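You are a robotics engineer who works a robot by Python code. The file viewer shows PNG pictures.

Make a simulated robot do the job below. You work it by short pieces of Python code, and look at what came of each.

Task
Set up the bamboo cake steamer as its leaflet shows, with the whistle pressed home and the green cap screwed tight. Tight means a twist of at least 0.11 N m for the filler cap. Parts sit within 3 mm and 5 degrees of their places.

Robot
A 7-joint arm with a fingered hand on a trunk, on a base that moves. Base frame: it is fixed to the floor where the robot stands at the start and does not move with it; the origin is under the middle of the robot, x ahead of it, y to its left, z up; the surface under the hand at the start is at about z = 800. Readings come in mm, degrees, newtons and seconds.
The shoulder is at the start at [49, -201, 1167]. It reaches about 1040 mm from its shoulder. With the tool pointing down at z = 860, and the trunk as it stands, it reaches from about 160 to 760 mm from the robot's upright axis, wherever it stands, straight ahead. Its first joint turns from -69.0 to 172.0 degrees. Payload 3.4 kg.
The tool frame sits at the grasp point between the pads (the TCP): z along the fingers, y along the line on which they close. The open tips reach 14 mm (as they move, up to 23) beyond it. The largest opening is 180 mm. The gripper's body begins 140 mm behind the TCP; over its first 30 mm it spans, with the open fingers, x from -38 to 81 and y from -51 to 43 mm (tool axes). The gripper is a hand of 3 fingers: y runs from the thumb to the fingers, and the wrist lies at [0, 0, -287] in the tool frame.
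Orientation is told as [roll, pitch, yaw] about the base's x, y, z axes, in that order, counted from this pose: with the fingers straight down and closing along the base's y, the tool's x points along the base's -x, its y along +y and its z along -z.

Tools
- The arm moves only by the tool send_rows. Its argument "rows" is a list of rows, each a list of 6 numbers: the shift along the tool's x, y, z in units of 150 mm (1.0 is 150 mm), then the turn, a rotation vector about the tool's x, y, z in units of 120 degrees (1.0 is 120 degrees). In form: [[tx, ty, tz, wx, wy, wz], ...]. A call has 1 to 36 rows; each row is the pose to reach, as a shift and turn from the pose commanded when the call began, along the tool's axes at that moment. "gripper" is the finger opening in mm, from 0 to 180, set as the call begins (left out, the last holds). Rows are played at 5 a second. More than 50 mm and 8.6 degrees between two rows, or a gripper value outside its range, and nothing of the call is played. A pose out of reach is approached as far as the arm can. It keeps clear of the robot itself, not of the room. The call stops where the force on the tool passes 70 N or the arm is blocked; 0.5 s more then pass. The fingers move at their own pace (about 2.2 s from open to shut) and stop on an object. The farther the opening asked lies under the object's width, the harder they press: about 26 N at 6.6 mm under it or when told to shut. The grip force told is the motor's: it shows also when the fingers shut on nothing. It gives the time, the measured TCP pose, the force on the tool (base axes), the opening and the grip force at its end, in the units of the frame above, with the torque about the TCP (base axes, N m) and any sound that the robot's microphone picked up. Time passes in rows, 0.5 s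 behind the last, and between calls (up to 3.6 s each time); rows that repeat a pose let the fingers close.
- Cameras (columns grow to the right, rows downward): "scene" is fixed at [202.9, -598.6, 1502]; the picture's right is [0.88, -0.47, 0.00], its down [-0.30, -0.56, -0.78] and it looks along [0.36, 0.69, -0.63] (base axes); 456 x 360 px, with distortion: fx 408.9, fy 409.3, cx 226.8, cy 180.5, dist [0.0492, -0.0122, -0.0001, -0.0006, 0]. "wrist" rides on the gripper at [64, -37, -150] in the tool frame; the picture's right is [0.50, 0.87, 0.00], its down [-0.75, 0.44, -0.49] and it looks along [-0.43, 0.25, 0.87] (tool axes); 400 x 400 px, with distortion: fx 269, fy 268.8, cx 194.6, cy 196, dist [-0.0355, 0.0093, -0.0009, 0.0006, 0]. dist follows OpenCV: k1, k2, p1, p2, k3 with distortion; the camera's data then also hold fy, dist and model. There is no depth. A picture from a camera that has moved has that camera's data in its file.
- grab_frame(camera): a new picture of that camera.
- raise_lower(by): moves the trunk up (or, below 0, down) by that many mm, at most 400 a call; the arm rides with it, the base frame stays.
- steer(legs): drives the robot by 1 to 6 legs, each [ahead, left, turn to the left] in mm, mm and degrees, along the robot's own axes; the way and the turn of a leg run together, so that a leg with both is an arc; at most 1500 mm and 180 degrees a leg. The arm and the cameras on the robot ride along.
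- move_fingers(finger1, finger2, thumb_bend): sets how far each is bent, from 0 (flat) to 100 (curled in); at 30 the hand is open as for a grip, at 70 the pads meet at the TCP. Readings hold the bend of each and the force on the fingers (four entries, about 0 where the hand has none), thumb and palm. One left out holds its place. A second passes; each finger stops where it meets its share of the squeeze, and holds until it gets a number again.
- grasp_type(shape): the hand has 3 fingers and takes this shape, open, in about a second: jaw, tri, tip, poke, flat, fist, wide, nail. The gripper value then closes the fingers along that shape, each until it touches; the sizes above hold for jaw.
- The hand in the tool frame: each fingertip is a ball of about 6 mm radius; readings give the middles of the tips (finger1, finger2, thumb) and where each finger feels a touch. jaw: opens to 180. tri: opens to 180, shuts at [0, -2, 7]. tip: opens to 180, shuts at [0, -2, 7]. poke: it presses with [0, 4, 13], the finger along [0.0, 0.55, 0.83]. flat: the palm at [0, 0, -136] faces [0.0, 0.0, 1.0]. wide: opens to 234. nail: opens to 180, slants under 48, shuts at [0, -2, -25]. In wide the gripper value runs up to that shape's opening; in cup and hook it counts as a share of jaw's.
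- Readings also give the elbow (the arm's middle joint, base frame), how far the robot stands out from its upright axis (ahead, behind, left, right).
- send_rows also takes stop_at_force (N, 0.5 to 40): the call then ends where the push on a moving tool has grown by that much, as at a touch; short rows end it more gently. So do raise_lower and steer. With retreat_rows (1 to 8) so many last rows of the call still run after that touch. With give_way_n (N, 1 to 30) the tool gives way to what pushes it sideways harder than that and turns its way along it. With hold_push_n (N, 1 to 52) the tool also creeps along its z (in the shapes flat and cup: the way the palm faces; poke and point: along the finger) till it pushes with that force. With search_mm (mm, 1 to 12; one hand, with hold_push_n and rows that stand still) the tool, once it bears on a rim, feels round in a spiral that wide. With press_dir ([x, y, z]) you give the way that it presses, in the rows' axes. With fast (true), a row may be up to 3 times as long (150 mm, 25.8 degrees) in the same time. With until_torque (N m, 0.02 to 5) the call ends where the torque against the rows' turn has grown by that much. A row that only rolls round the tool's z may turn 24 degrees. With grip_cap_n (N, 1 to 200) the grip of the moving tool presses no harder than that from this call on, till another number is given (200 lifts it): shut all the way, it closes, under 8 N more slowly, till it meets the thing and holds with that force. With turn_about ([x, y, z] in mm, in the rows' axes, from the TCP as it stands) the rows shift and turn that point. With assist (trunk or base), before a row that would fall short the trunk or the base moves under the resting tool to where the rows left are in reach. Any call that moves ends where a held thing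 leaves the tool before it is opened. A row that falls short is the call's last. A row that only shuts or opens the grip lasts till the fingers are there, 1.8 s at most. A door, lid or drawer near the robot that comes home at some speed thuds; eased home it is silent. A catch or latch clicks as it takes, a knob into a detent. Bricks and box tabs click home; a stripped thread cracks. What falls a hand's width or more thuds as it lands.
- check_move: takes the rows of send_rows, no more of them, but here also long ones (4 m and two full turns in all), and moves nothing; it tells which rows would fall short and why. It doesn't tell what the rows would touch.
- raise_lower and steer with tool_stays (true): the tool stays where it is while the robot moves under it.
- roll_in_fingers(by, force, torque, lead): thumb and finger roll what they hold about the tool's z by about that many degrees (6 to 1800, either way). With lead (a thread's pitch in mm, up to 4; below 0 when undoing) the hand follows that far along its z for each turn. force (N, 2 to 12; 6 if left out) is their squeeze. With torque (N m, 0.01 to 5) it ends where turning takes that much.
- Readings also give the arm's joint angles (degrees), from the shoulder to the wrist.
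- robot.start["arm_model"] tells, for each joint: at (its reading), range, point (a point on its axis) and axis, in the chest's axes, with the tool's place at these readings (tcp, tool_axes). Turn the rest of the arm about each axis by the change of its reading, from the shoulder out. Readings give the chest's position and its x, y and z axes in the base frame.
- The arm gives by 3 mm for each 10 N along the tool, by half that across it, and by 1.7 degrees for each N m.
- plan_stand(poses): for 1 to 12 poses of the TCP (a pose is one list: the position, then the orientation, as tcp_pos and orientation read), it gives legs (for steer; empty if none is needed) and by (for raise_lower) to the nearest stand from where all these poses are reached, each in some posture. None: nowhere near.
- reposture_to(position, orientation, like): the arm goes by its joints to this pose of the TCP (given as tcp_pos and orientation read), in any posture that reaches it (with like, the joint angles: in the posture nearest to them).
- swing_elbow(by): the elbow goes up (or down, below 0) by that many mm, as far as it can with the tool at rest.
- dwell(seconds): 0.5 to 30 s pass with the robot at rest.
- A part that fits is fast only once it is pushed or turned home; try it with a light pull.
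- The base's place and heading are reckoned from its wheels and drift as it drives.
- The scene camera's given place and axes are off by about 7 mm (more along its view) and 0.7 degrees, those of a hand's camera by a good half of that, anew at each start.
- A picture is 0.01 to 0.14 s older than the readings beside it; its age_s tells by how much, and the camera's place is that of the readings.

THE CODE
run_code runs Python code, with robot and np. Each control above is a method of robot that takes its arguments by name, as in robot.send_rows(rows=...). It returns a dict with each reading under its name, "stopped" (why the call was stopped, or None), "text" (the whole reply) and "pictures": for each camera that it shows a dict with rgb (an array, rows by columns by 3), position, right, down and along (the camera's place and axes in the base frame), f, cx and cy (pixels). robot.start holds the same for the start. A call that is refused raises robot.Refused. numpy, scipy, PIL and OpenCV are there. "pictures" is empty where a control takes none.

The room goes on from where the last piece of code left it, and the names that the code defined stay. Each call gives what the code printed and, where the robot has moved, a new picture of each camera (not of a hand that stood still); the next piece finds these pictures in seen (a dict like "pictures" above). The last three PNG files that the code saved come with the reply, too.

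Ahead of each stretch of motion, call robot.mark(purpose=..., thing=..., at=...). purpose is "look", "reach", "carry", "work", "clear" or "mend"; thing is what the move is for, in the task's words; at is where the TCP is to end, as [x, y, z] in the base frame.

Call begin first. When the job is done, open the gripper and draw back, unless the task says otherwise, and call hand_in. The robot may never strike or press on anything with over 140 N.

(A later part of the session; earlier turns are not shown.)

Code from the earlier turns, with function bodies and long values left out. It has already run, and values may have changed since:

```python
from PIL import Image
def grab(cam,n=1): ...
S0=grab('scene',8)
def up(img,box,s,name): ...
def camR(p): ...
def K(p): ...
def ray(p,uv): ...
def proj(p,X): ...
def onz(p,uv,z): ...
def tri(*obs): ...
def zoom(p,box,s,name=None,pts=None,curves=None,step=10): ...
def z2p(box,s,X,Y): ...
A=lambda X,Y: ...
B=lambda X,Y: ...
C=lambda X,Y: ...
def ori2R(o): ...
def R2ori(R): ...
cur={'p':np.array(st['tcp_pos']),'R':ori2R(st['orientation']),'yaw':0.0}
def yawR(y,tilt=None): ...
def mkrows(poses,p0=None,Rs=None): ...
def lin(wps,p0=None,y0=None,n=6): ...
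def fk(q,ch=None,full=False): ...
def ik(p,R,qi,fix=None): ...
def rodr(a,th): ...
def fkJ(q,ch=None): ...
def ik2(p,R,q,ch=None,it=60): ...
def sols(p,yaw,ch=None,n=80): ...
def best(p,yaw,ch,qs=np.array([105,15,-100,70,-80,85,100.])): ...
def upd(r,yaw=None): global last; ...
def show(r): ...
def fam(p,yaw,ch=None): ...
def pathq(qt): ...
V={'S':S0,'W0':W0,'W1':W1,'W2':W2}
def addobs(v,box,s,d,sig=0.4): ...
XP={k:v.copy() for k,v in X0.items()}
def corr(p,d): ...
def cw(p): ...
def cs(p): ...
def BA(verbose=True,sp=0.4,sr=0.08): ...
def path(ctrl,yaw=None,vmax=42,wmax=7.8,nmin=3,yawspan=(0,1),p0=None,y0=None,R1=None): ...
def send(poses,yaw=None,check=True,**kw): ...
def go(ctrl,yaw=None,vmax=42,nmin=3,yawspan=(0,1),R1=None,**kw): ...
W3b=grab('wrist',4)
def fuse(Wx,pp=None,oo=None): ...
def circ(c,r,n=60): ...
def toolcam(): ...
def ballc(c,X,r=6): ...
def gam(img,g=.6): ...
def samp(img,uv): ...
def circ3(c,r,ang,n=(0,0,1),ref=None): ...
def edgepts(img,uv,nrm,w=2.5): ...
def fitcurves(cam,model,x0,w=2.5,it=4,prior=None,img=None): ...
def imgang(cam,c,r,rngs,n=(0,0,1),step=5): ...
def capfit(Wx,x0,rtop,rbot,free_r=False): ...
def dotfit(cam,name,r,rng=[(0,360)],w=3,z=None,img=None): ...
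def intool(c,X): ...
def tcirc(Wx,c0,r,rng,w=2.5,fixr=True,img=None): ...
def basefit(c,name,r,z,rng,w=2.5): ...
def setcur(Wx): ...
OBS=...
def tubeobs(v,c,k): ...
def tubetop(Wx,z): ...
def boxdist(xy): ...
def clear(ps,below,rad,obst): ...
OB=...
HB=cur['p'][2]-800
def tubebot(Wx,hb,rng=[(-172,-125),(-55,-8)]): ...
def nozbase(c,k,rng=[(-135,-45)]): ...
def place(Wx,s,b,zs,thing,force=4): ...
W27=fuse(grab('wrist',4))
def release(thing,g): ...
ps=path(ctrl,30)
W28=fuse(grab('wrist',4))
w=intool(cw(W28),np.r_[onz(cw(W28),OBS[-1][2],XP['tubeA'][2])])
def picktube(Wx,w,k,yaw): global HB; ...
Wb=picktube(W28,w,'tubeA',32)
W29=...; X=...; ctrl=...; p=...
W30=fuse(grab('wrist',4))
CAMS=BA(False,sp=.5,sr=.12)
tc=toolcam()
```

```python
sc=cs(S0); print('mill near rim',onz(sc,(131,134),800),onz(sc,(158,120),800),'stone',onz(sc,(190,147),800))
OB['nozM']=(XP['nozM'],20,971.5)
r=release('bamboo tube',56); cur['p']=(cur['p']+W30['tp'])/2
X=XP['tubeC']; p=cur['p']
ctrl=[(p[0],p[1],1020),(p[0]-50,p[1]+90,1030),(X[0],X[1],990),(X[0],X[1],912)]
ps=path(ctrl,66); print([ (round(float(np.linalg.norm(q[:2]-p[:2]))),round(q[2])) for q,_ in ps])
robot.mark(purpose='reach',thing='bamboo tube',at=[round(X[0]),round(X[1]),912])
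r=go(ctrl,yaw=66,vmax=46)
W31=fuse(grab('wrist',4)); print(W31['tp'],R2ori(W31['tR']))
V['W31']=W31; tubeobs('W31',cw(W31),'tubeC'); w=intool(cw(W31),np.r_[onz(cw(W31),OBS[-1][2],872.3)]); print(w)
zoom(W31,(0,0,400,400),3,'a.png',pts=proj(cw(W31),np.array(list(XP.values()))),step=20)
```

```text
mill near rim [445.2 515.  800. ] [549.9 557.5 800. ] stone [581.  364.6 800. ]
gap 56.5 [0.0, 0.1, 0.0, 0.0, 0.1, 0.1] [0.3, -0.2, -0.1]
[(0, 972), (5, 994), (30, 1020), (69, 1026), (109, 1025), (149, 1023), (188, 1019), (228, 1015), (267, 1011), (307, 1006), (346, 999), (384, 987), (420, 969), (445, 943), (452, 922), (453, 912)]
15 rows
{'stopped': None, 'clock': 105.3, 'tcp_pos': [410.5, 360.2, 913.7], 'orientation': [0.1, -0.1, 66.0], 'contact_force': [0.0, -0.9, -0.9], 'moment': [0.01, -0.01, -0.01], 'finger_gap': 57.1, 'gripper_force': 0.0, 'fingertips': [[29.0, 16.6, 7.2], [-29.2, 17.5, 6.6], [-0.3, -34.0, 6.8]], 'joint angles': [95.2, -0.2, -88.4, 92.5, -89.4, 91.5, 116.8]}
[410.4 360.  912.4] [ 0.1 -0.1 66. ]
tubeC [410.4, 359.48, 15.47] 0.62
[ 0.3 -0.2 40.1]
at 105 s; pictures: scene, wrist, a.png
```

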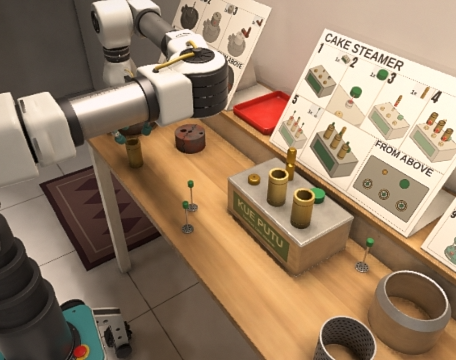

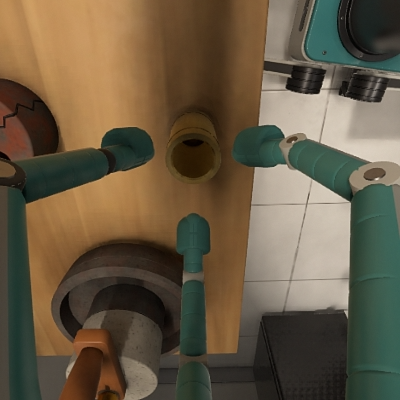

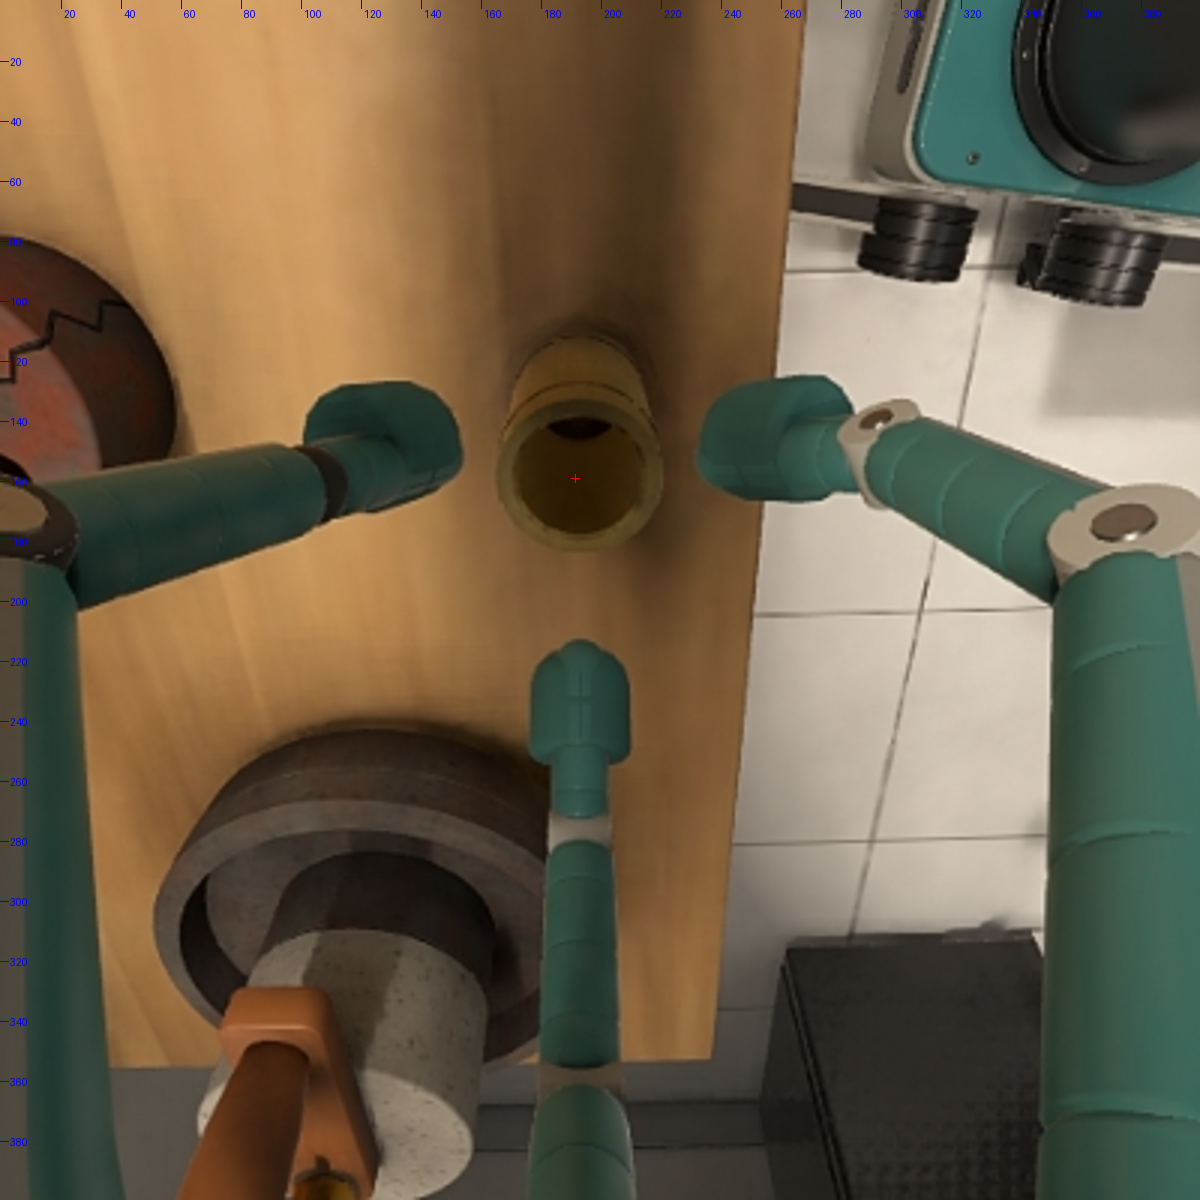

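```python
Wb=picktube(W31,w,'tubeC',64)
if Wb is not None:
    OB.pop('tC'); p=cur['p']; X=XP['nozL']
    ctrl=[(p[0],p[1],990),(X[0]-35,X[1]+60,1022),(X[0],X[1],1018),(X[0],X[1],1001)]
    cl=clear(path(ctrl,40,42),HB,20,OB); print(cl)
    if min(cl.values())>=20:
        robot.mark(purpose='carry',thing='bamboo tube',at=[round(X[0]),round(X[1]),1001])
        r=go(ctrl,yaw=40,vmax=42,yawspan=(.1,1))
        W32=fuse(grab('wrist',4)); print(W32['tp'],R2ori(W32['tR']))
        zoom(W32,(0,0,400,400),3,'a.png',pts=proj(cw(W32),np.array(list(XP.values()))),step=20)
        c=cw(W32); b=tubebot(W32,HB); nb=nozbase(c,'nozL'); print('bottom',b,tubetop(W32,HB-72.3),'nozzle',intool(c,XP['nozL']),intool(c,np.r_[nb[0],912.8]),nb)
        zoom(gam(W32['rgb']),(160,105,226,160),12,'b.png',curves=[proj(tc,circ(b[0],20)),proj(c,circ(np.r_[nb[0],898.8],14.5))])
```

```text
4 rows
{'stopped': None, 'clock': 106.6, 'tcp_pos': [411.9, 358.0, 862.1], 'orientation': [-0.1, -0.1, 64.1], 'contact_force': [-0.1, 0.8, 0.2], 'moment': [0.01, 0.01, -0.01], 'finger_gap': 57.1, 'gripper_force': 0.1, 'fingertips': [[29.0, 16.6, 7.2], [-29.2, 17.5, 6.6], [-0.3, -34.0, 6.8]], 'joint angles': [91.6, -0.2, -92.0, 92.4, -93.3, 88.3, 118.7]}
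[411.2 358.  861.5] (array([ -0.4,  -0. , -10.8]), np.float64(15.53), 0.48) [0.0, 0.1, 0.0, 0.0, 0.0, 0.1]
{'stopped': None, 'clock': 108.0, 'tcp_pos': [411.6, 359.6, 861.6], 'orientation': [-0.1, 0.0, 64.1], 'contact_force': [0.3, -0.5, -1.6], 'moment': [0.0, 0.0, 0.0], 'finger_gap': 39.1, 'gripper_force': 9.7, 'fingertips': [[21.4, 12.2, 5.7], [-19.5, 12.5, 7.0], [0.1, -23.5, 5.4]], 'joint angles': [91.6, -0.3, -92.0, 92.2, -93.2, 88.3, 118.6]}
[[16.8, 9.2, 6.2], [-17.4, 9.9, 6.9], [0.5, -20.2, 6.0]] [7.8, 8.0, 0.1, 0.1, 7.7, 0.1]
(array([  0.6,  -0.8, -10.8]), np.float64(15.67), 0.51)
{'box': 40, 'whis': 53, 'nozM': 40, 'nozL': 26}
14 rows
{'stopped': None, 'clock': 111.4, 'tcp_pos': [602.2, 31.1, 1000.9], 'orientation': [-0.3, -0.2, 39.8], 'contact_force': [0.0, 0.1, -0.7], 'moment': [0.02, -0.01, 0.0], 'finger_gap': 39.3, 'gripper_force': 9.5, 'fingertips': [[20.1, 12.7, 5.7], [-19.5, 12.5, 7.0], [0.1, -23.5, 5.4]], 'joint angles': [100.0, 39.4, -82.2, 87.1, -86.9, 101.3, 98.5]}
[ 602.4   31.4 1001.2] [-0.2 -0.2 39.8]
bottom (array([ 0.6, -0.1, 61.5]), np.float64(20.01), 0.32) (array([  0.2,  -0.6, -10.8]), np.float64(15.37), 0.27) nozzle [-1.6  0.9 88.1] [-1.7  0.7 88.4] (array([603.6,  32.9]), 0.18)
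at 111 s; pictures: scene, wrist, a.png, b.png
```

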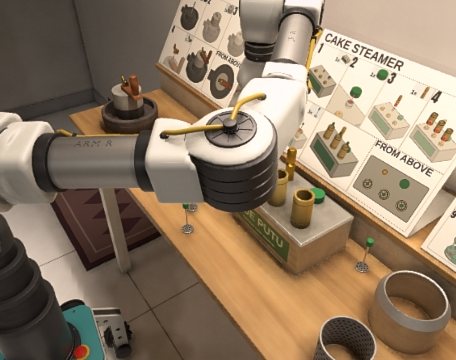

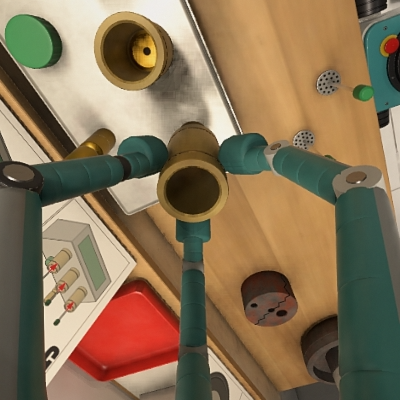

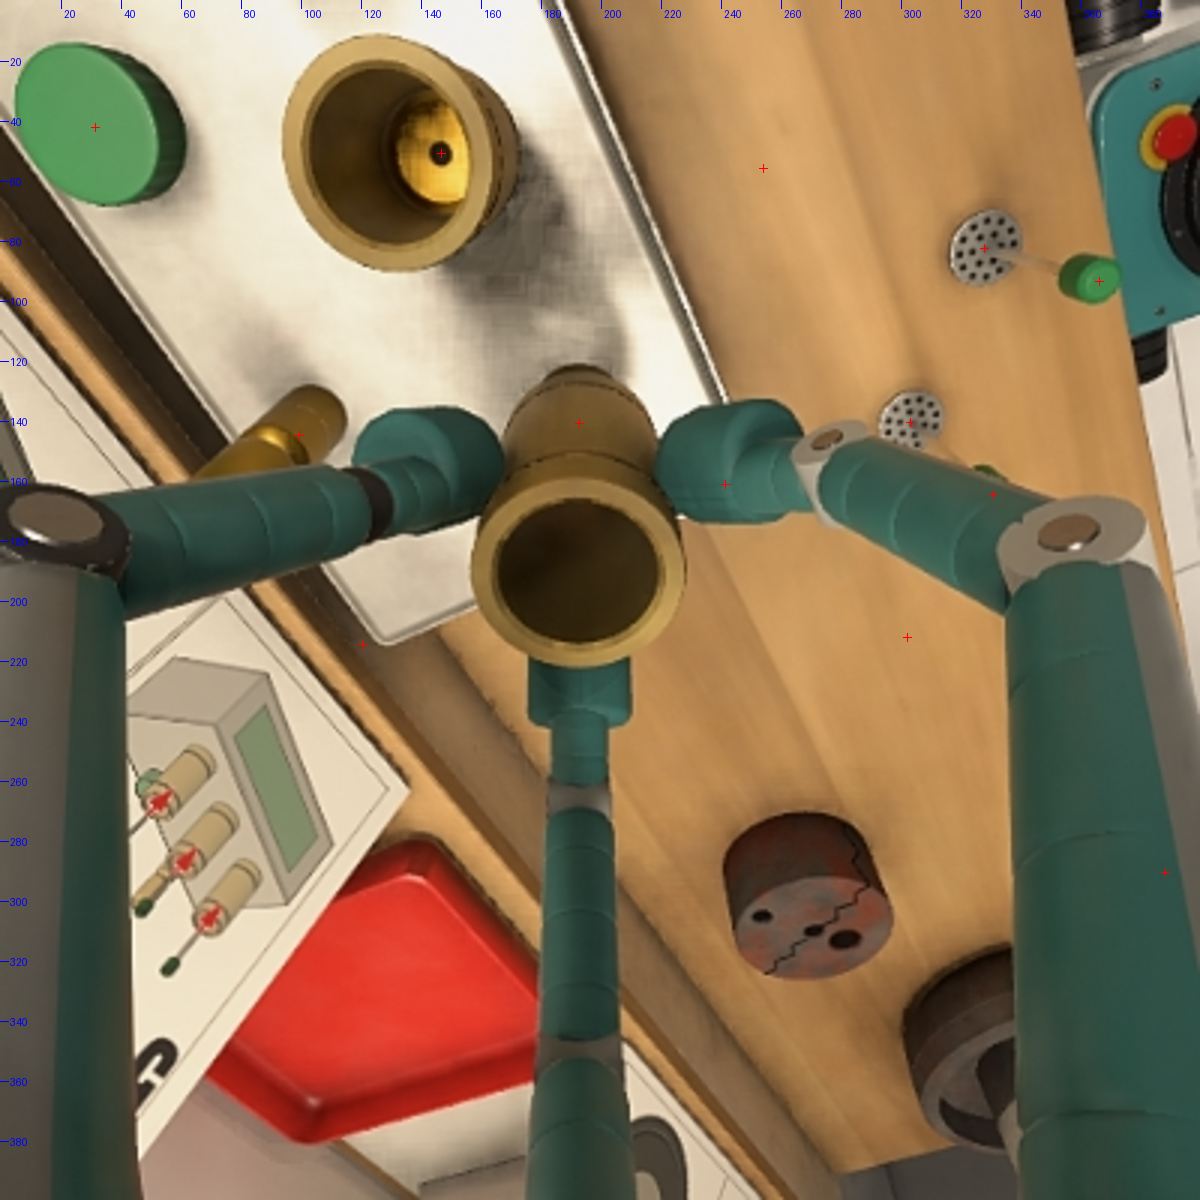

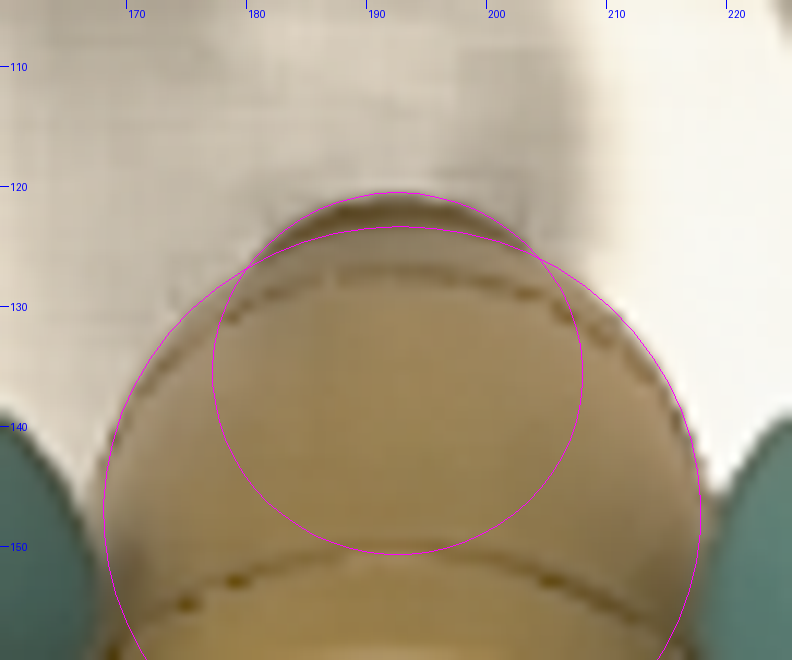

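```python
r=place(W32,np.array([-1.65,0.8,88.3]),np.array([.4,0,HB]),(995,988,981,976,972,968,964,961,958.5,956),'bamboo tube')
W33=fuse(grab('wrist',4)); print(W33['tp'],R2ori(W33['tR']),'bottom z',W33['tp'][2]-HB,tubetop(W33,HB-72.3),tubebot(W33,HB,[(-172,-8)]))
V['W32']=W32; OBS.append(('W32','nozM',dotfit(cw(W32),'nozM',2.85)[0],.2))
addobs('W32',(0,0),3,{'d3':(911,421),'d2':(986,247),'k2':(1097,279)},.5)
CAMS=BA(False,sp=.5,sr=.12); tc=toolcam(); print({k:XP[k].round(1).tolist() for k in('k1','k2','k3','d1','d2','d3')})
c=CAMS['W3']; X=XP['k3']
for k in('d2','d3'): dotfit(CAMS['W2'],k,13.5,[(-170,60)] if k=='d3' else [(130,50)],w=2)
zoom(gam(W3b['rgb']),(215,210,285,320),10,'b.png',curves=[proj(c,circ(np.r_[X[:2],z],rr)) for z,rr in((884.5,5),(882,7),(868,7),(802,13.5))])
```

```text
aim [603.6  33.3 974.4]
clock: 114.4
tcp_pos: [604.2, 34.0, 960.7]
orientation: [-0.2, -0.2, 39.9]
contact_force: [-0.5, 0.7, 1.7]
moment: [-0.01, 0.01, 0.0]
finger_gap: 39.1
gripper_force: 9.8
shape: jaw
bend: [63.0, 63.0, 61.0]
finger forces: [8.5, 8.3, 0.1, 0.0, 8.2, 0.0]
fingertips: [[20.8, 12.0, 6.2], [-20.7, 11.7, 5.7], [0.1, -23.5, 5.4]]
touch: [[16.6, 9.2, 5.4], [-16.6, 10.1, 5.6], [0.1, -19.6, 6.2]]
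joint angles: [97.6, 39.8, -84.5, 87.9, -88.4, 97.3, 98.5]
elbow: [390.3, -247.7, 1203.4]
joints allow a turn about the tool's z of: [70.0, -270.0]
trunk travel left (down, up): [-292.0, 250.0]
robot x, y, heading: [32.5, 173.3, 0.1]
stands out: [672.0, 275.0, 264.0, 503.0]
chest position: [59.1, 169.4, 1185.7]
chest axes: [[0.9966, 0.0027, -0.0825], [-0.0023, 1.0, 0.0038], [0.0825, -0.0036, 0.9966]]
stopped in row 10: the force on the tool changed by as much as was asked; the commanded pose now lies on the row's line, as far along as the tool got
[603.8  33.9 960.6] [-0.2 -0.2 39.9] bottom z 899.0626793580512 (array([  0. ,  -0.3, -10.8]), np.float64(15.44), 0.33) (array([ 0.8, -0.1, 61.5]), np.float64(20.01), 0.29)
nozM [612.44, -46.5, 2.83] 0.1 [146.5  50.8]
cost 25.4 n 179 {'mount': [-0.37, -1.77, 4.33, 0.01, -0.58, 0.15], 'scene': [1.83, -1.19, 8.15, -0.09, 0.43, 0.52], 'drift': [0.68, 1.67, 0.1]} sd [0.35, 0.54, 0.79, 0.08, 0.08, 0.07]
{'k1': [725.8, -221.9, 884.5], 'k2': [438.7, 52.7, 884.5], 'k3': [478.0, 114.9, 884.4], 'd1': [725.8, -221.9, 802.3], 'd2': [438.6, 52.8, 802.3], 'd3': [478.0, 114.9, 802.3]}
d2 [437.49, 52.63, 12.11] 0.45 [196.8 121.9]
d3 [477.41, 114.97, 14.09] 0.13 [155.5  95. ]
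at 114 s; pictures: scene, wrist, b.png
```

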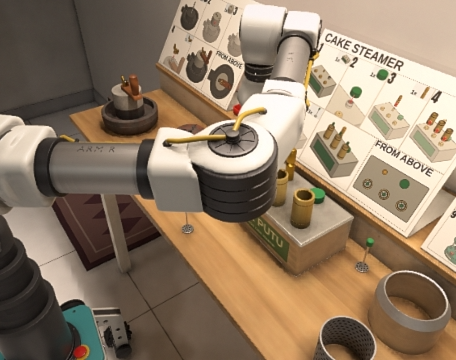

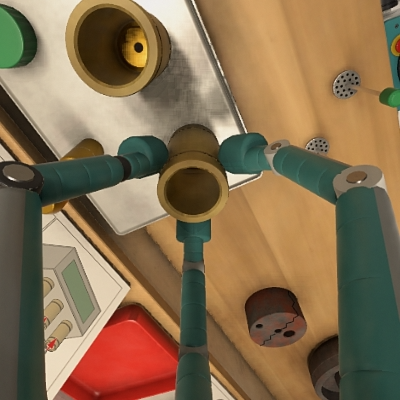

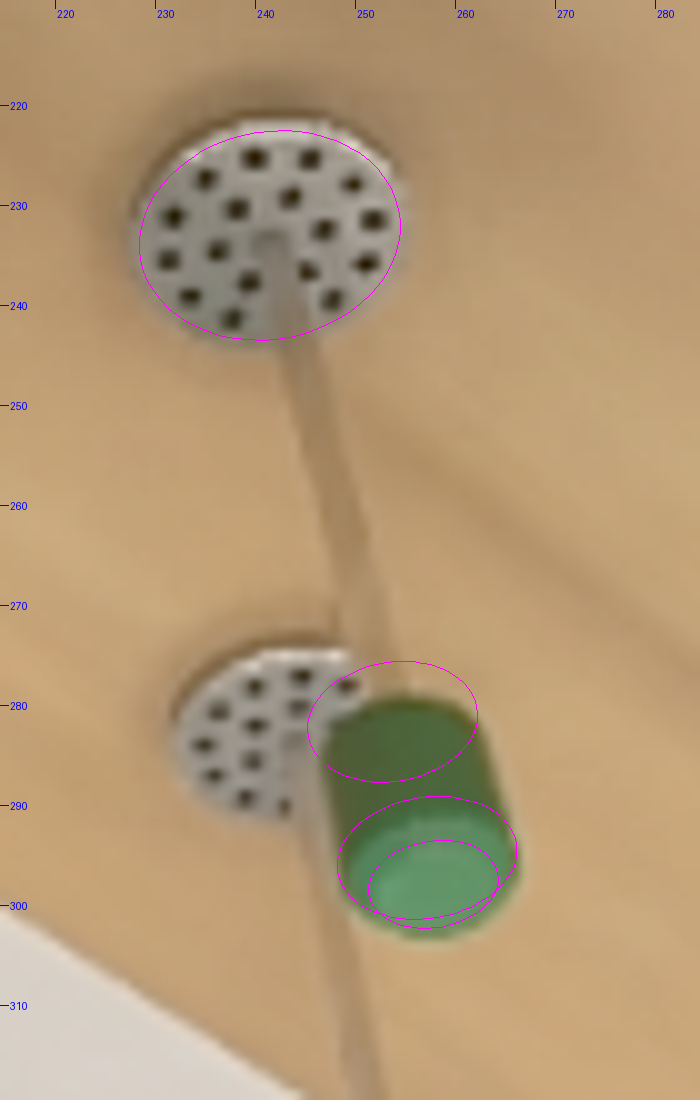

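```python
OB['nozL']=(XP['nozL'],20,971.5)
r=release('bamboo tube',54); cur['p']=(cur['p']+W33['tp'])/2
X=XP['k3']; p=cur['p']
ctrl=[(p[0],p[1],1035),(X[0],X[1],1020),(X[0],X[1],922)]
ps=path(ctrl,45); print([ (round(float(np.linalg.norm(q[:2]-p[:2]))),round(q[2])) for q,_ in ps])
robot.mark(purpose='reach',thing='strainer rod',at=[round(X[0]),round(X[1]),922])
r=go(ctrl,yaw=45,yawspan=(.15,1))
W34=fuse(grab('wrist',4)); print(W34['tp'],R2ori(W34['tR']))
c=cw(W34); uv,x=dotfit(c,'d3',14.2,[(130,50)],w=3); print(intool(c,np.r_[x[:2],884.5]),intool(c,XP['k3']))
zoom(W34,(0,0,400,400),3,'a.png',pts=proj(c,np.array(list(XP.values()))),step=20)
zoom(gam(W34['rgb']),(160,100,226,180),12,'b.png',curves=[proj(c,circ(np.r_[x[:2],z],rr)) for z,rr in((884.5,5),(882.5,7),(871,7),(802.3,x[2]))])
```

```text
gap 53.2 [0.1, 0.0, 0.0, 0.0, 0.1, 0.1] [0.9, 1.0, -0.4]
[(0, 970), (5, 993), (28, 1021), (68, 1028), (107, 1018), (135, 990), (147, 955), (149, 932), (150, 922)]
9 rows
{'stopped': None, 'clock': 118.3, 'tcp_pos': [478.5, 116.6, 923.6], 'orientation': [0.1, 0.2, 44.9], 'contact_force': [0.9, -0.2, -0.4], 'moment': [-0.01, -0.01, 0.0], 'finger_gap': 53.2, 'gripper_force': 0.0, 'fingertips': [[28.6, 16.7, 8.5], [-29.2, 16.5, 7.2], [0.4, -32.1, 6.6]], 'joint angles': [94.6, 36.4, -85.7, 109.3, -88.6, 94.3, 118.2]}
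[477.8 116.3 922.9] [ 0.2  0.2 44.9]
d3 [478.77, 116.02, 14.12] 0.16 [191.2 129.1]
[-0.7 -1.  38.4] [ 0.7 -1.2 38.5]
at 118 s; pictures: scene, wrist, a.png, b.png
```

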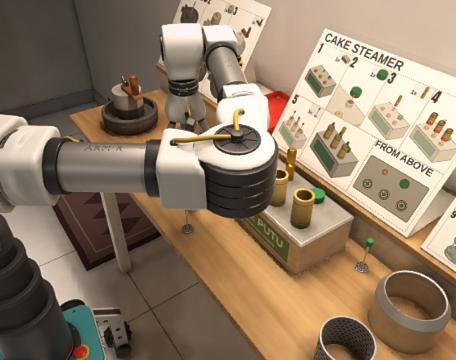

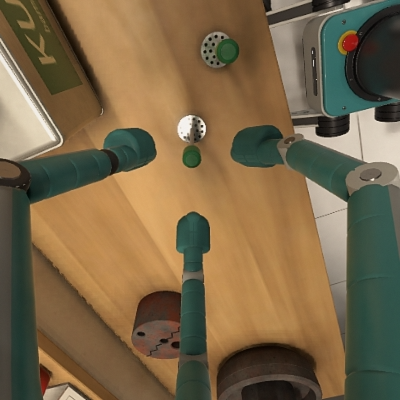

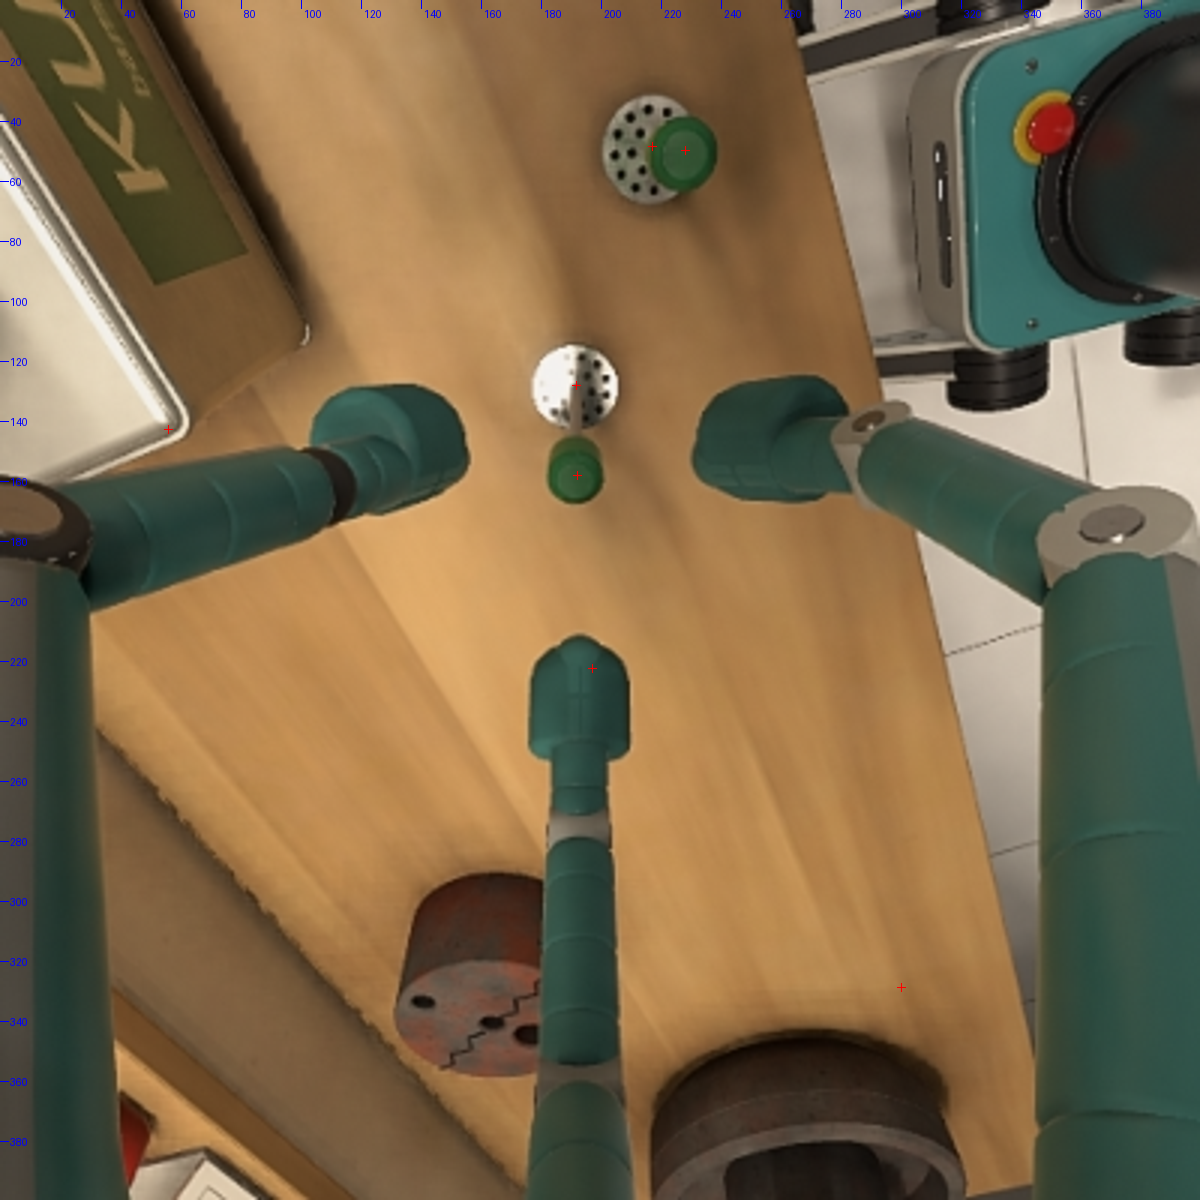

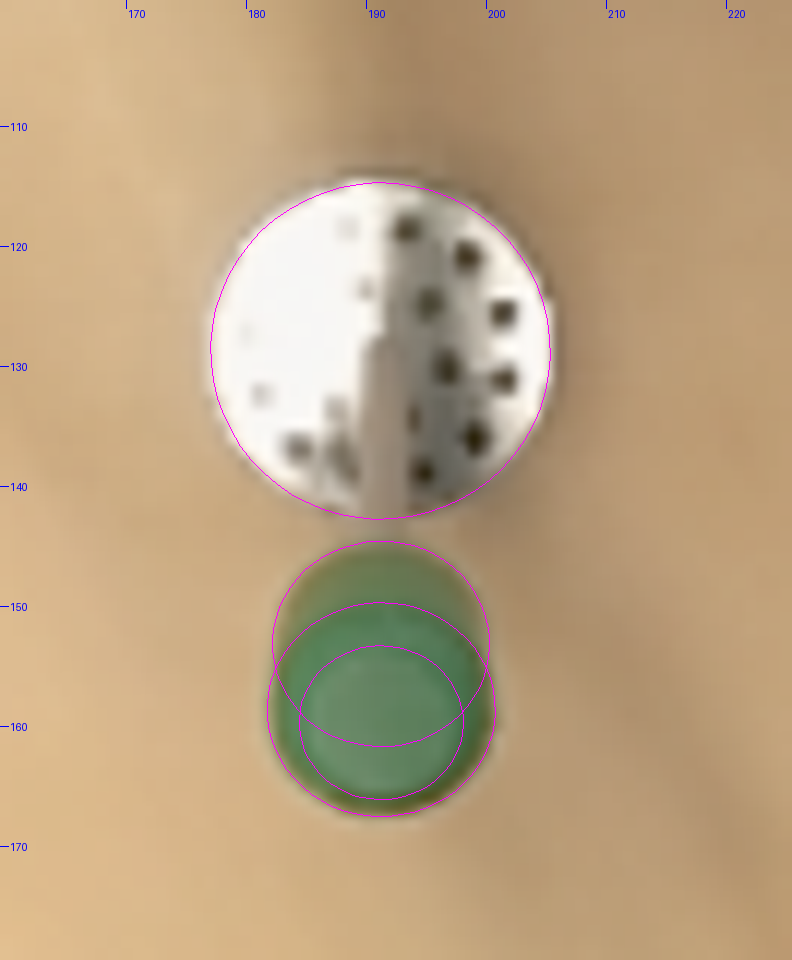

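```python
def knobfit(Wx,ztop):
    c0=np.array([0,0,ztop+2.]); a1=imgang(tc,c0,7,[(0,50),(130,180)]); a2=imgang(tc,c0+[0,0,11.5],7,[(-170,-110),(-70,-10)])
    x,e,E=fitcurves(tc,lambda x,da:[circ3([x[0],x[1],ztop+2],7,a1+da),circ3([x[0],x[1],ztop+13.5],7,a2+da)],[0,0],w=3,img=gam(Wx['rgb'])); return x,round(e,2)
def diskfit(Wx,z,rng=[(170,10)],c0=(0,0),w=3):
    return tcirc(Wx,np.array([c0[0],c0[1],z]),14.15,rng,w=w,fixr=True)
def pickrod(Wx,w,yaw,zg=883.3,guard=False):
    global HB
    setcur(Wx); tg=cur['p']+cur['R']@w; tg[2]=zg
    robot.mark(purpose='reach',thing='strainer rod',at=tg.round().tolist())
    r=go([tg],yaw=yaw,vmax=14,gripper=27,**({'stop_at_force':2.5} if guard else {}))
    Wa=fuse(grab('wrist',3)); zt=Wa['tp'][2]-884.5; k=knobfit(Wa,zt); d=diskfit(Wa,zt+82.2); print(Wa['tp'],'knob',k,'disk',d,r['finger forces'])
    o=(k[0]+d[0][:2])/2
    if not(np.hypot(*o)<2.5 and max(r['finger forces'])<1 and abs(Wa['tp'][2]-zg)<2.5): return None
    dz=np.clip(Wa['tp'][2]-zg,-1.5,1.5)
    r=robot.send_rows(rows=[[float((o[0]-.2)/150),float(o[1]/150),float(dz/150),0,0,0]]*4,gripper=3,grip_cap_n=7.5); upd(r); show(r); print(r.get('touch'),r['finger forces'])
    Wb=fuse(grab('wrist',3)); setcur(Wb); cur['p'][2]=(Wa['tp'][2]-dz+Wb['tp'][2])/2; HB=cur['p'][2]-800
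    print('disk',diskfit(Wb,HB-2.3))
    M=Image.new('RGB',(1260,990)); M.paste(zoom(gam(Wa['rgb']),(158,105,228,215),9),(0,0)); M.paste(zoom(gam(Wb['rgb']),(158,105,228,215),9),(630,0)); M.save('b.png')
    return Wb if (r['gripper_force']>4 and 9<r['finger_gap']<17) else None
Wb=pickrod(W34,np.array([-.6,-1,38.4]),45)
```

```text
5 rows
{'stopped': None, 'clock': 119.7, 'tcp_pos': [477.4, 115.8, 885.4], 'orientation': [0.3, 0.2, 45.0], 'contact_force': [-0.6, -0.1, 0.8], 'moment': [-0.02, 0.01, 0.01], 'finger_gap': 28.2, 'gripper_force': 0.0, 'fingertips': [[16.5, 10.1, 6.4], [-16.7, 9.7, 7.3], [0.8, -20.3, 6.9]], 'joint angles': [91.2, 36.7, -87.6, 109.4, -92.4, 91.5, 117.8]}
[477.6 114.9 884.1] knob (array([-1.1,  0.6]), 0.13) disk (array([-1. ,  0.2, 81.8]), np.float64(14.15), 0.13) [0.0, 0.1, 0.1, 0.1, 0.1, 0.1]
{'stopped': None, 'clock': 121.1, 'tcp_pos': [478.5, 115.6, 883.5], 'orientation': [0.2, 0.2, 45.0], 'contact_force': [0.8, -0.6, -0.1], 'moment': [-0.02, 0.0, 0.0], 'finger_gap': 12.1, 'gripper_force': 7.6, 'fingertips': [[9.6, 5.8, 7.0], [-9.9, 6.0, 7.1], [0.7, -9.5, 6.1]], 'joint angles': [91.1, 36.5, -87.7, 109.1, -92.6, 91.4, 117.8]}
[[5.4, 5.6, 7.0], [-5.6, 4.2, 6.8], [0.2, -6.1, 6.9]] [6.8, 6.9, 0.1, 0.0, 7.0, 0.0]
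disk (array([-0.1, -0.2, 80.8]), np.float64(14.15), 0.13)
at 121 s; pictures: scene, wrist, b.png
```

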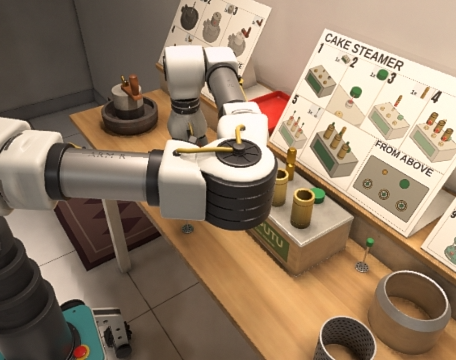

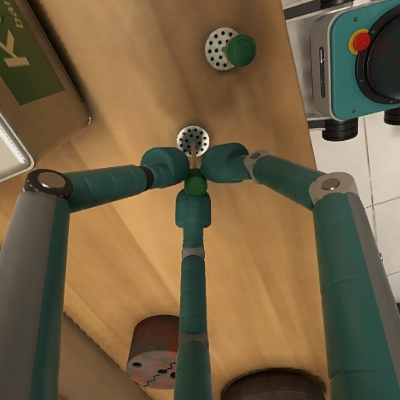

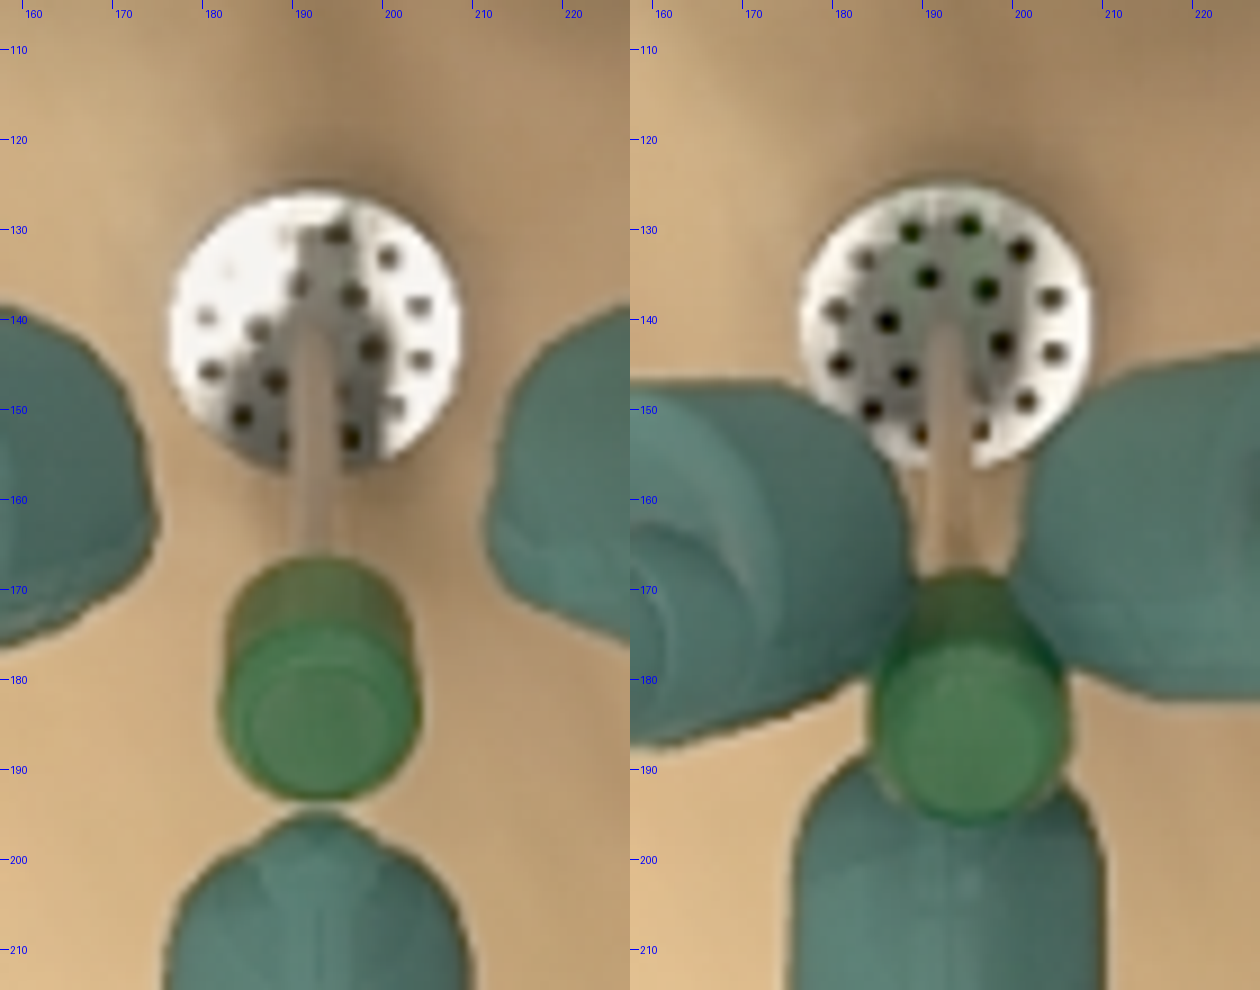

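```python
def rimfit(c,k,rng=[(-178,-2)]):
    X=np.r_[XP[k][:2],971.3]; a=imgang(c,X,19.7,rng,step=4)
    x,e,E=fitcurves(c,lambda x,da:[circ3([x[0],x[1],X[2]],19.7,a+da)],X[:2],w=2.5,img=c['rgb']); return x,round(e,2)
def carryrod(ctrl,k,yaw,vmax=40,yawspan=(.1,1)):
    cl=clear(path(ctrl,yaw,vmax),HB,14.3,OB); print(cl)
    if min(cl.values())<17: return None
    robot.mark(purpose='carry',thing='strainer rod',at=np.round(ctrl[-1]).tolist())
    r=go(ctrl,yaw=yaw,vmax=vmax,yawspan=yawspan)
    if r is None: return None
    Wx=fuse(grab('wrist',4)); print(Wx['tp'],R2ori(Wx['tR'])); c=cw(Wx)
    d=diskfit(Wx,HB-2.3); rf=rimfit(c,k); print('disk',d,'tube',intool(c,np.r_[XP[k][:2],971.3]),intool(c,np.r_[rf[0],971.3]),rf)
    zoom(Wx,(0,0,400,400),3,'a.png',pts=proj(c,np.array(list(XP.values()))),step=20)
    zoom(gam(Wx['rgb']),(158,100,228,200),11,'b.png',curves=[proj(tc,circ(d[0],14.15)),proj(c,circ(np.r_[rf[0],971.3],19.7)),proj(c,circ(np.r_[rf[0],971.3],15.3))])
    return Wx,d[0],intool(c,np.r_[rf[0],971.3])
OB.pop('k3'); p=cur['p']; X=XP['nozL']
res=carryrod([(p[0],p[1],1000),(p[0]+35,p[1]-23,1092),(X[0],X[1],1092),(X[0],X[1],1076)],'nozL',45)
```

```text
{'nozM': 50, 'nozL': 21, 'k2': 52}
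11 rows
{'stopped': None, 'clock': 123.8, 'tcp_pos': [604.4, 32.1, 1076.8], 'orientation': [-0.1, -0.2, 45.0], 'contact_force': [0.8, 0.0, -1.1], 'moment': [0.02, 0.02, 0.05], 'finger_gap': 12.1, 'gripper_force': 8.0, 'fingertips': [[9.6, 5.8, 7.0], [-9.9, 6.0, 7.1], [0.1, -9.5, 5.5]], 'joint angles': [110.6, 37.6, -87.5, 82.3, -79.2, 103.8, 91.4]}
[ 604.    32.4 1075.9] [-0.1 -0.1 45. ]
disk (array([ 0.2, -0.9, 80.8]), np.float64(14.17), 0.37) tube [  0.3   1.  104.6] [ -1.    0.4 104.6] (array([604.7,  33.5]), 0.52)
at 124 s; pictures: scene, wrist, a.png, b.png
```

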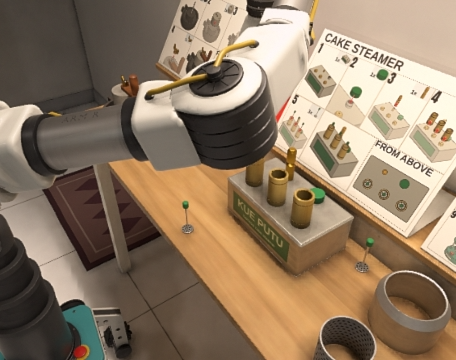

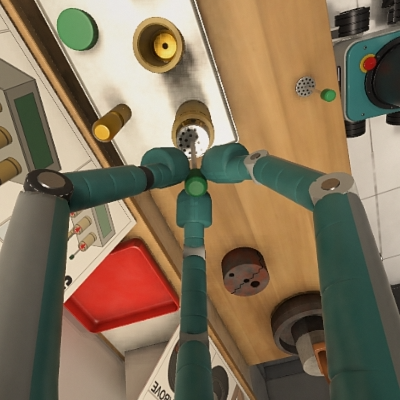

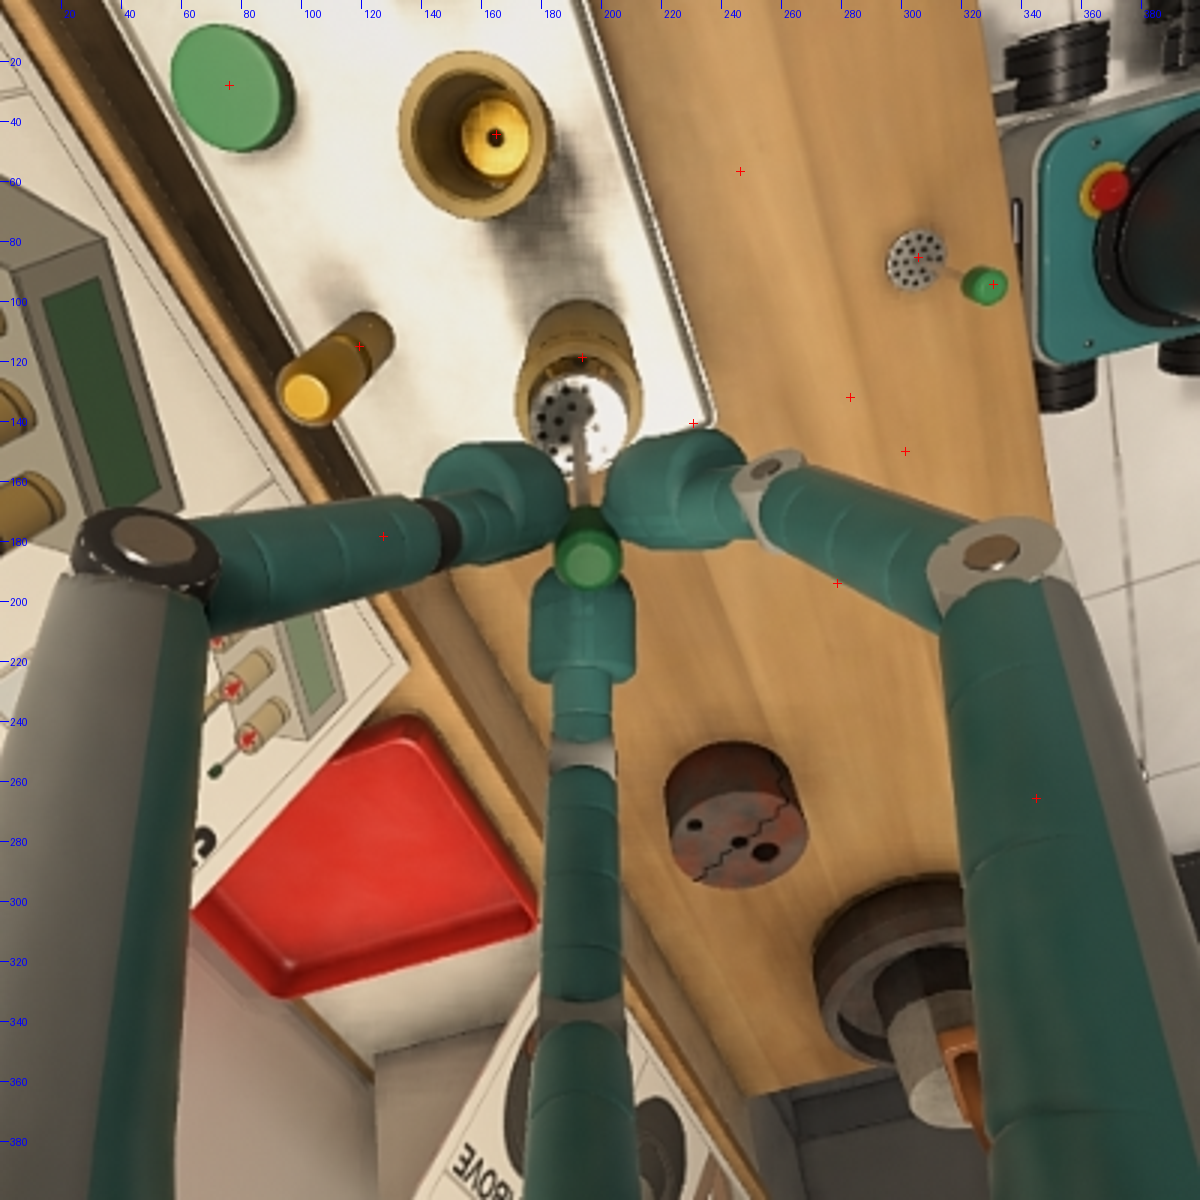

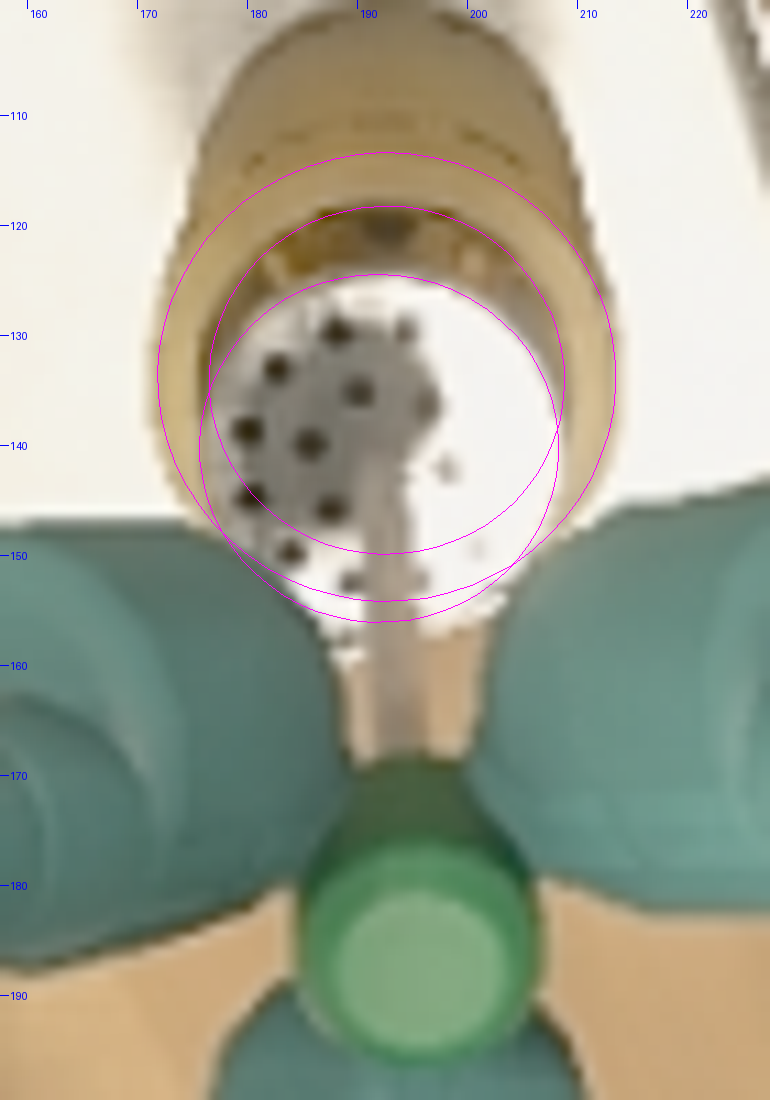

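```python
W35,d,s=res
r=place(W35,np.array([-.9,.4,104.6]),np.array([.1,-.8,HB]),(1070,1063,1057,1052,1047,1042,1037,1032,1027,1022,1017,1012,1007,1003,999,996,993.5,991.5),'strainer rod',force=3)
W36=fuse(grab('wrist',4)); print(W36['tp'],R2ori(W36['tR']),'bottom z',W36['tp'][2]-HB)
zoom(gam(W36['rgb']),(145,100,245,210),9,'b.png')
```

```text
aim [ 603.9   34.  1054.5]
clock: 128.3
tcp_pos: [604.7, 33.0, 995.9]
orientation: [-0.2, -0.1, 44.9]
contact_force: [-0.1, -0.4, 2.0]
moment: [0.02, -0.01, 0.0]
finger_gap: 11.7
gripper_force: 7.6
shape: jaw
bend: [68.0, 68.0, 68.0]
finger forces: [7.1, 7.2, 0.1, 0.0, 5.5, 0.0]
fingertips: [[9.6, 5.8, 7.0], [-9.9, 6.0, 7.1], [1.2, -10.1, 6.1]]
touch: [[6.0, 5.2, 6.7], [-7.3, 3.7, 6.4], [0.0, -4.8, 6.8]]
joint angles: [105.7, 39.5, -91.0, 86.8, -82.3, 96.4, 92.9]
elbow: [388.5, -247.9, 1243.6]
joints allow a turn about the tool's z of: [80.0, -260.0]
trunk travel left (down, up): [-289.0, 253.0]
robot x, y, heading: [32.5, 173.3, 0.1]
stands out: [672.0, 275.0, 264.0, 499.0]
chest position: [58.8, 168.9, 1183.1]
chest axes: [[0.9964, 0.0027, -0.0852], [-0.0023, 1.0, 0.004], [0.0852, -0.0038, 0.9964]]
stopped in row 18: the force on the tool changed by as much as was asked; the commanded pose now lies on the row's line, as far along as the tool got
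[604.7  33.2 995.6] [-0.2 -0.1 44.9] bottom z 912.4983944879932
at 128 s; pictures: scene, wrist, b.png
```

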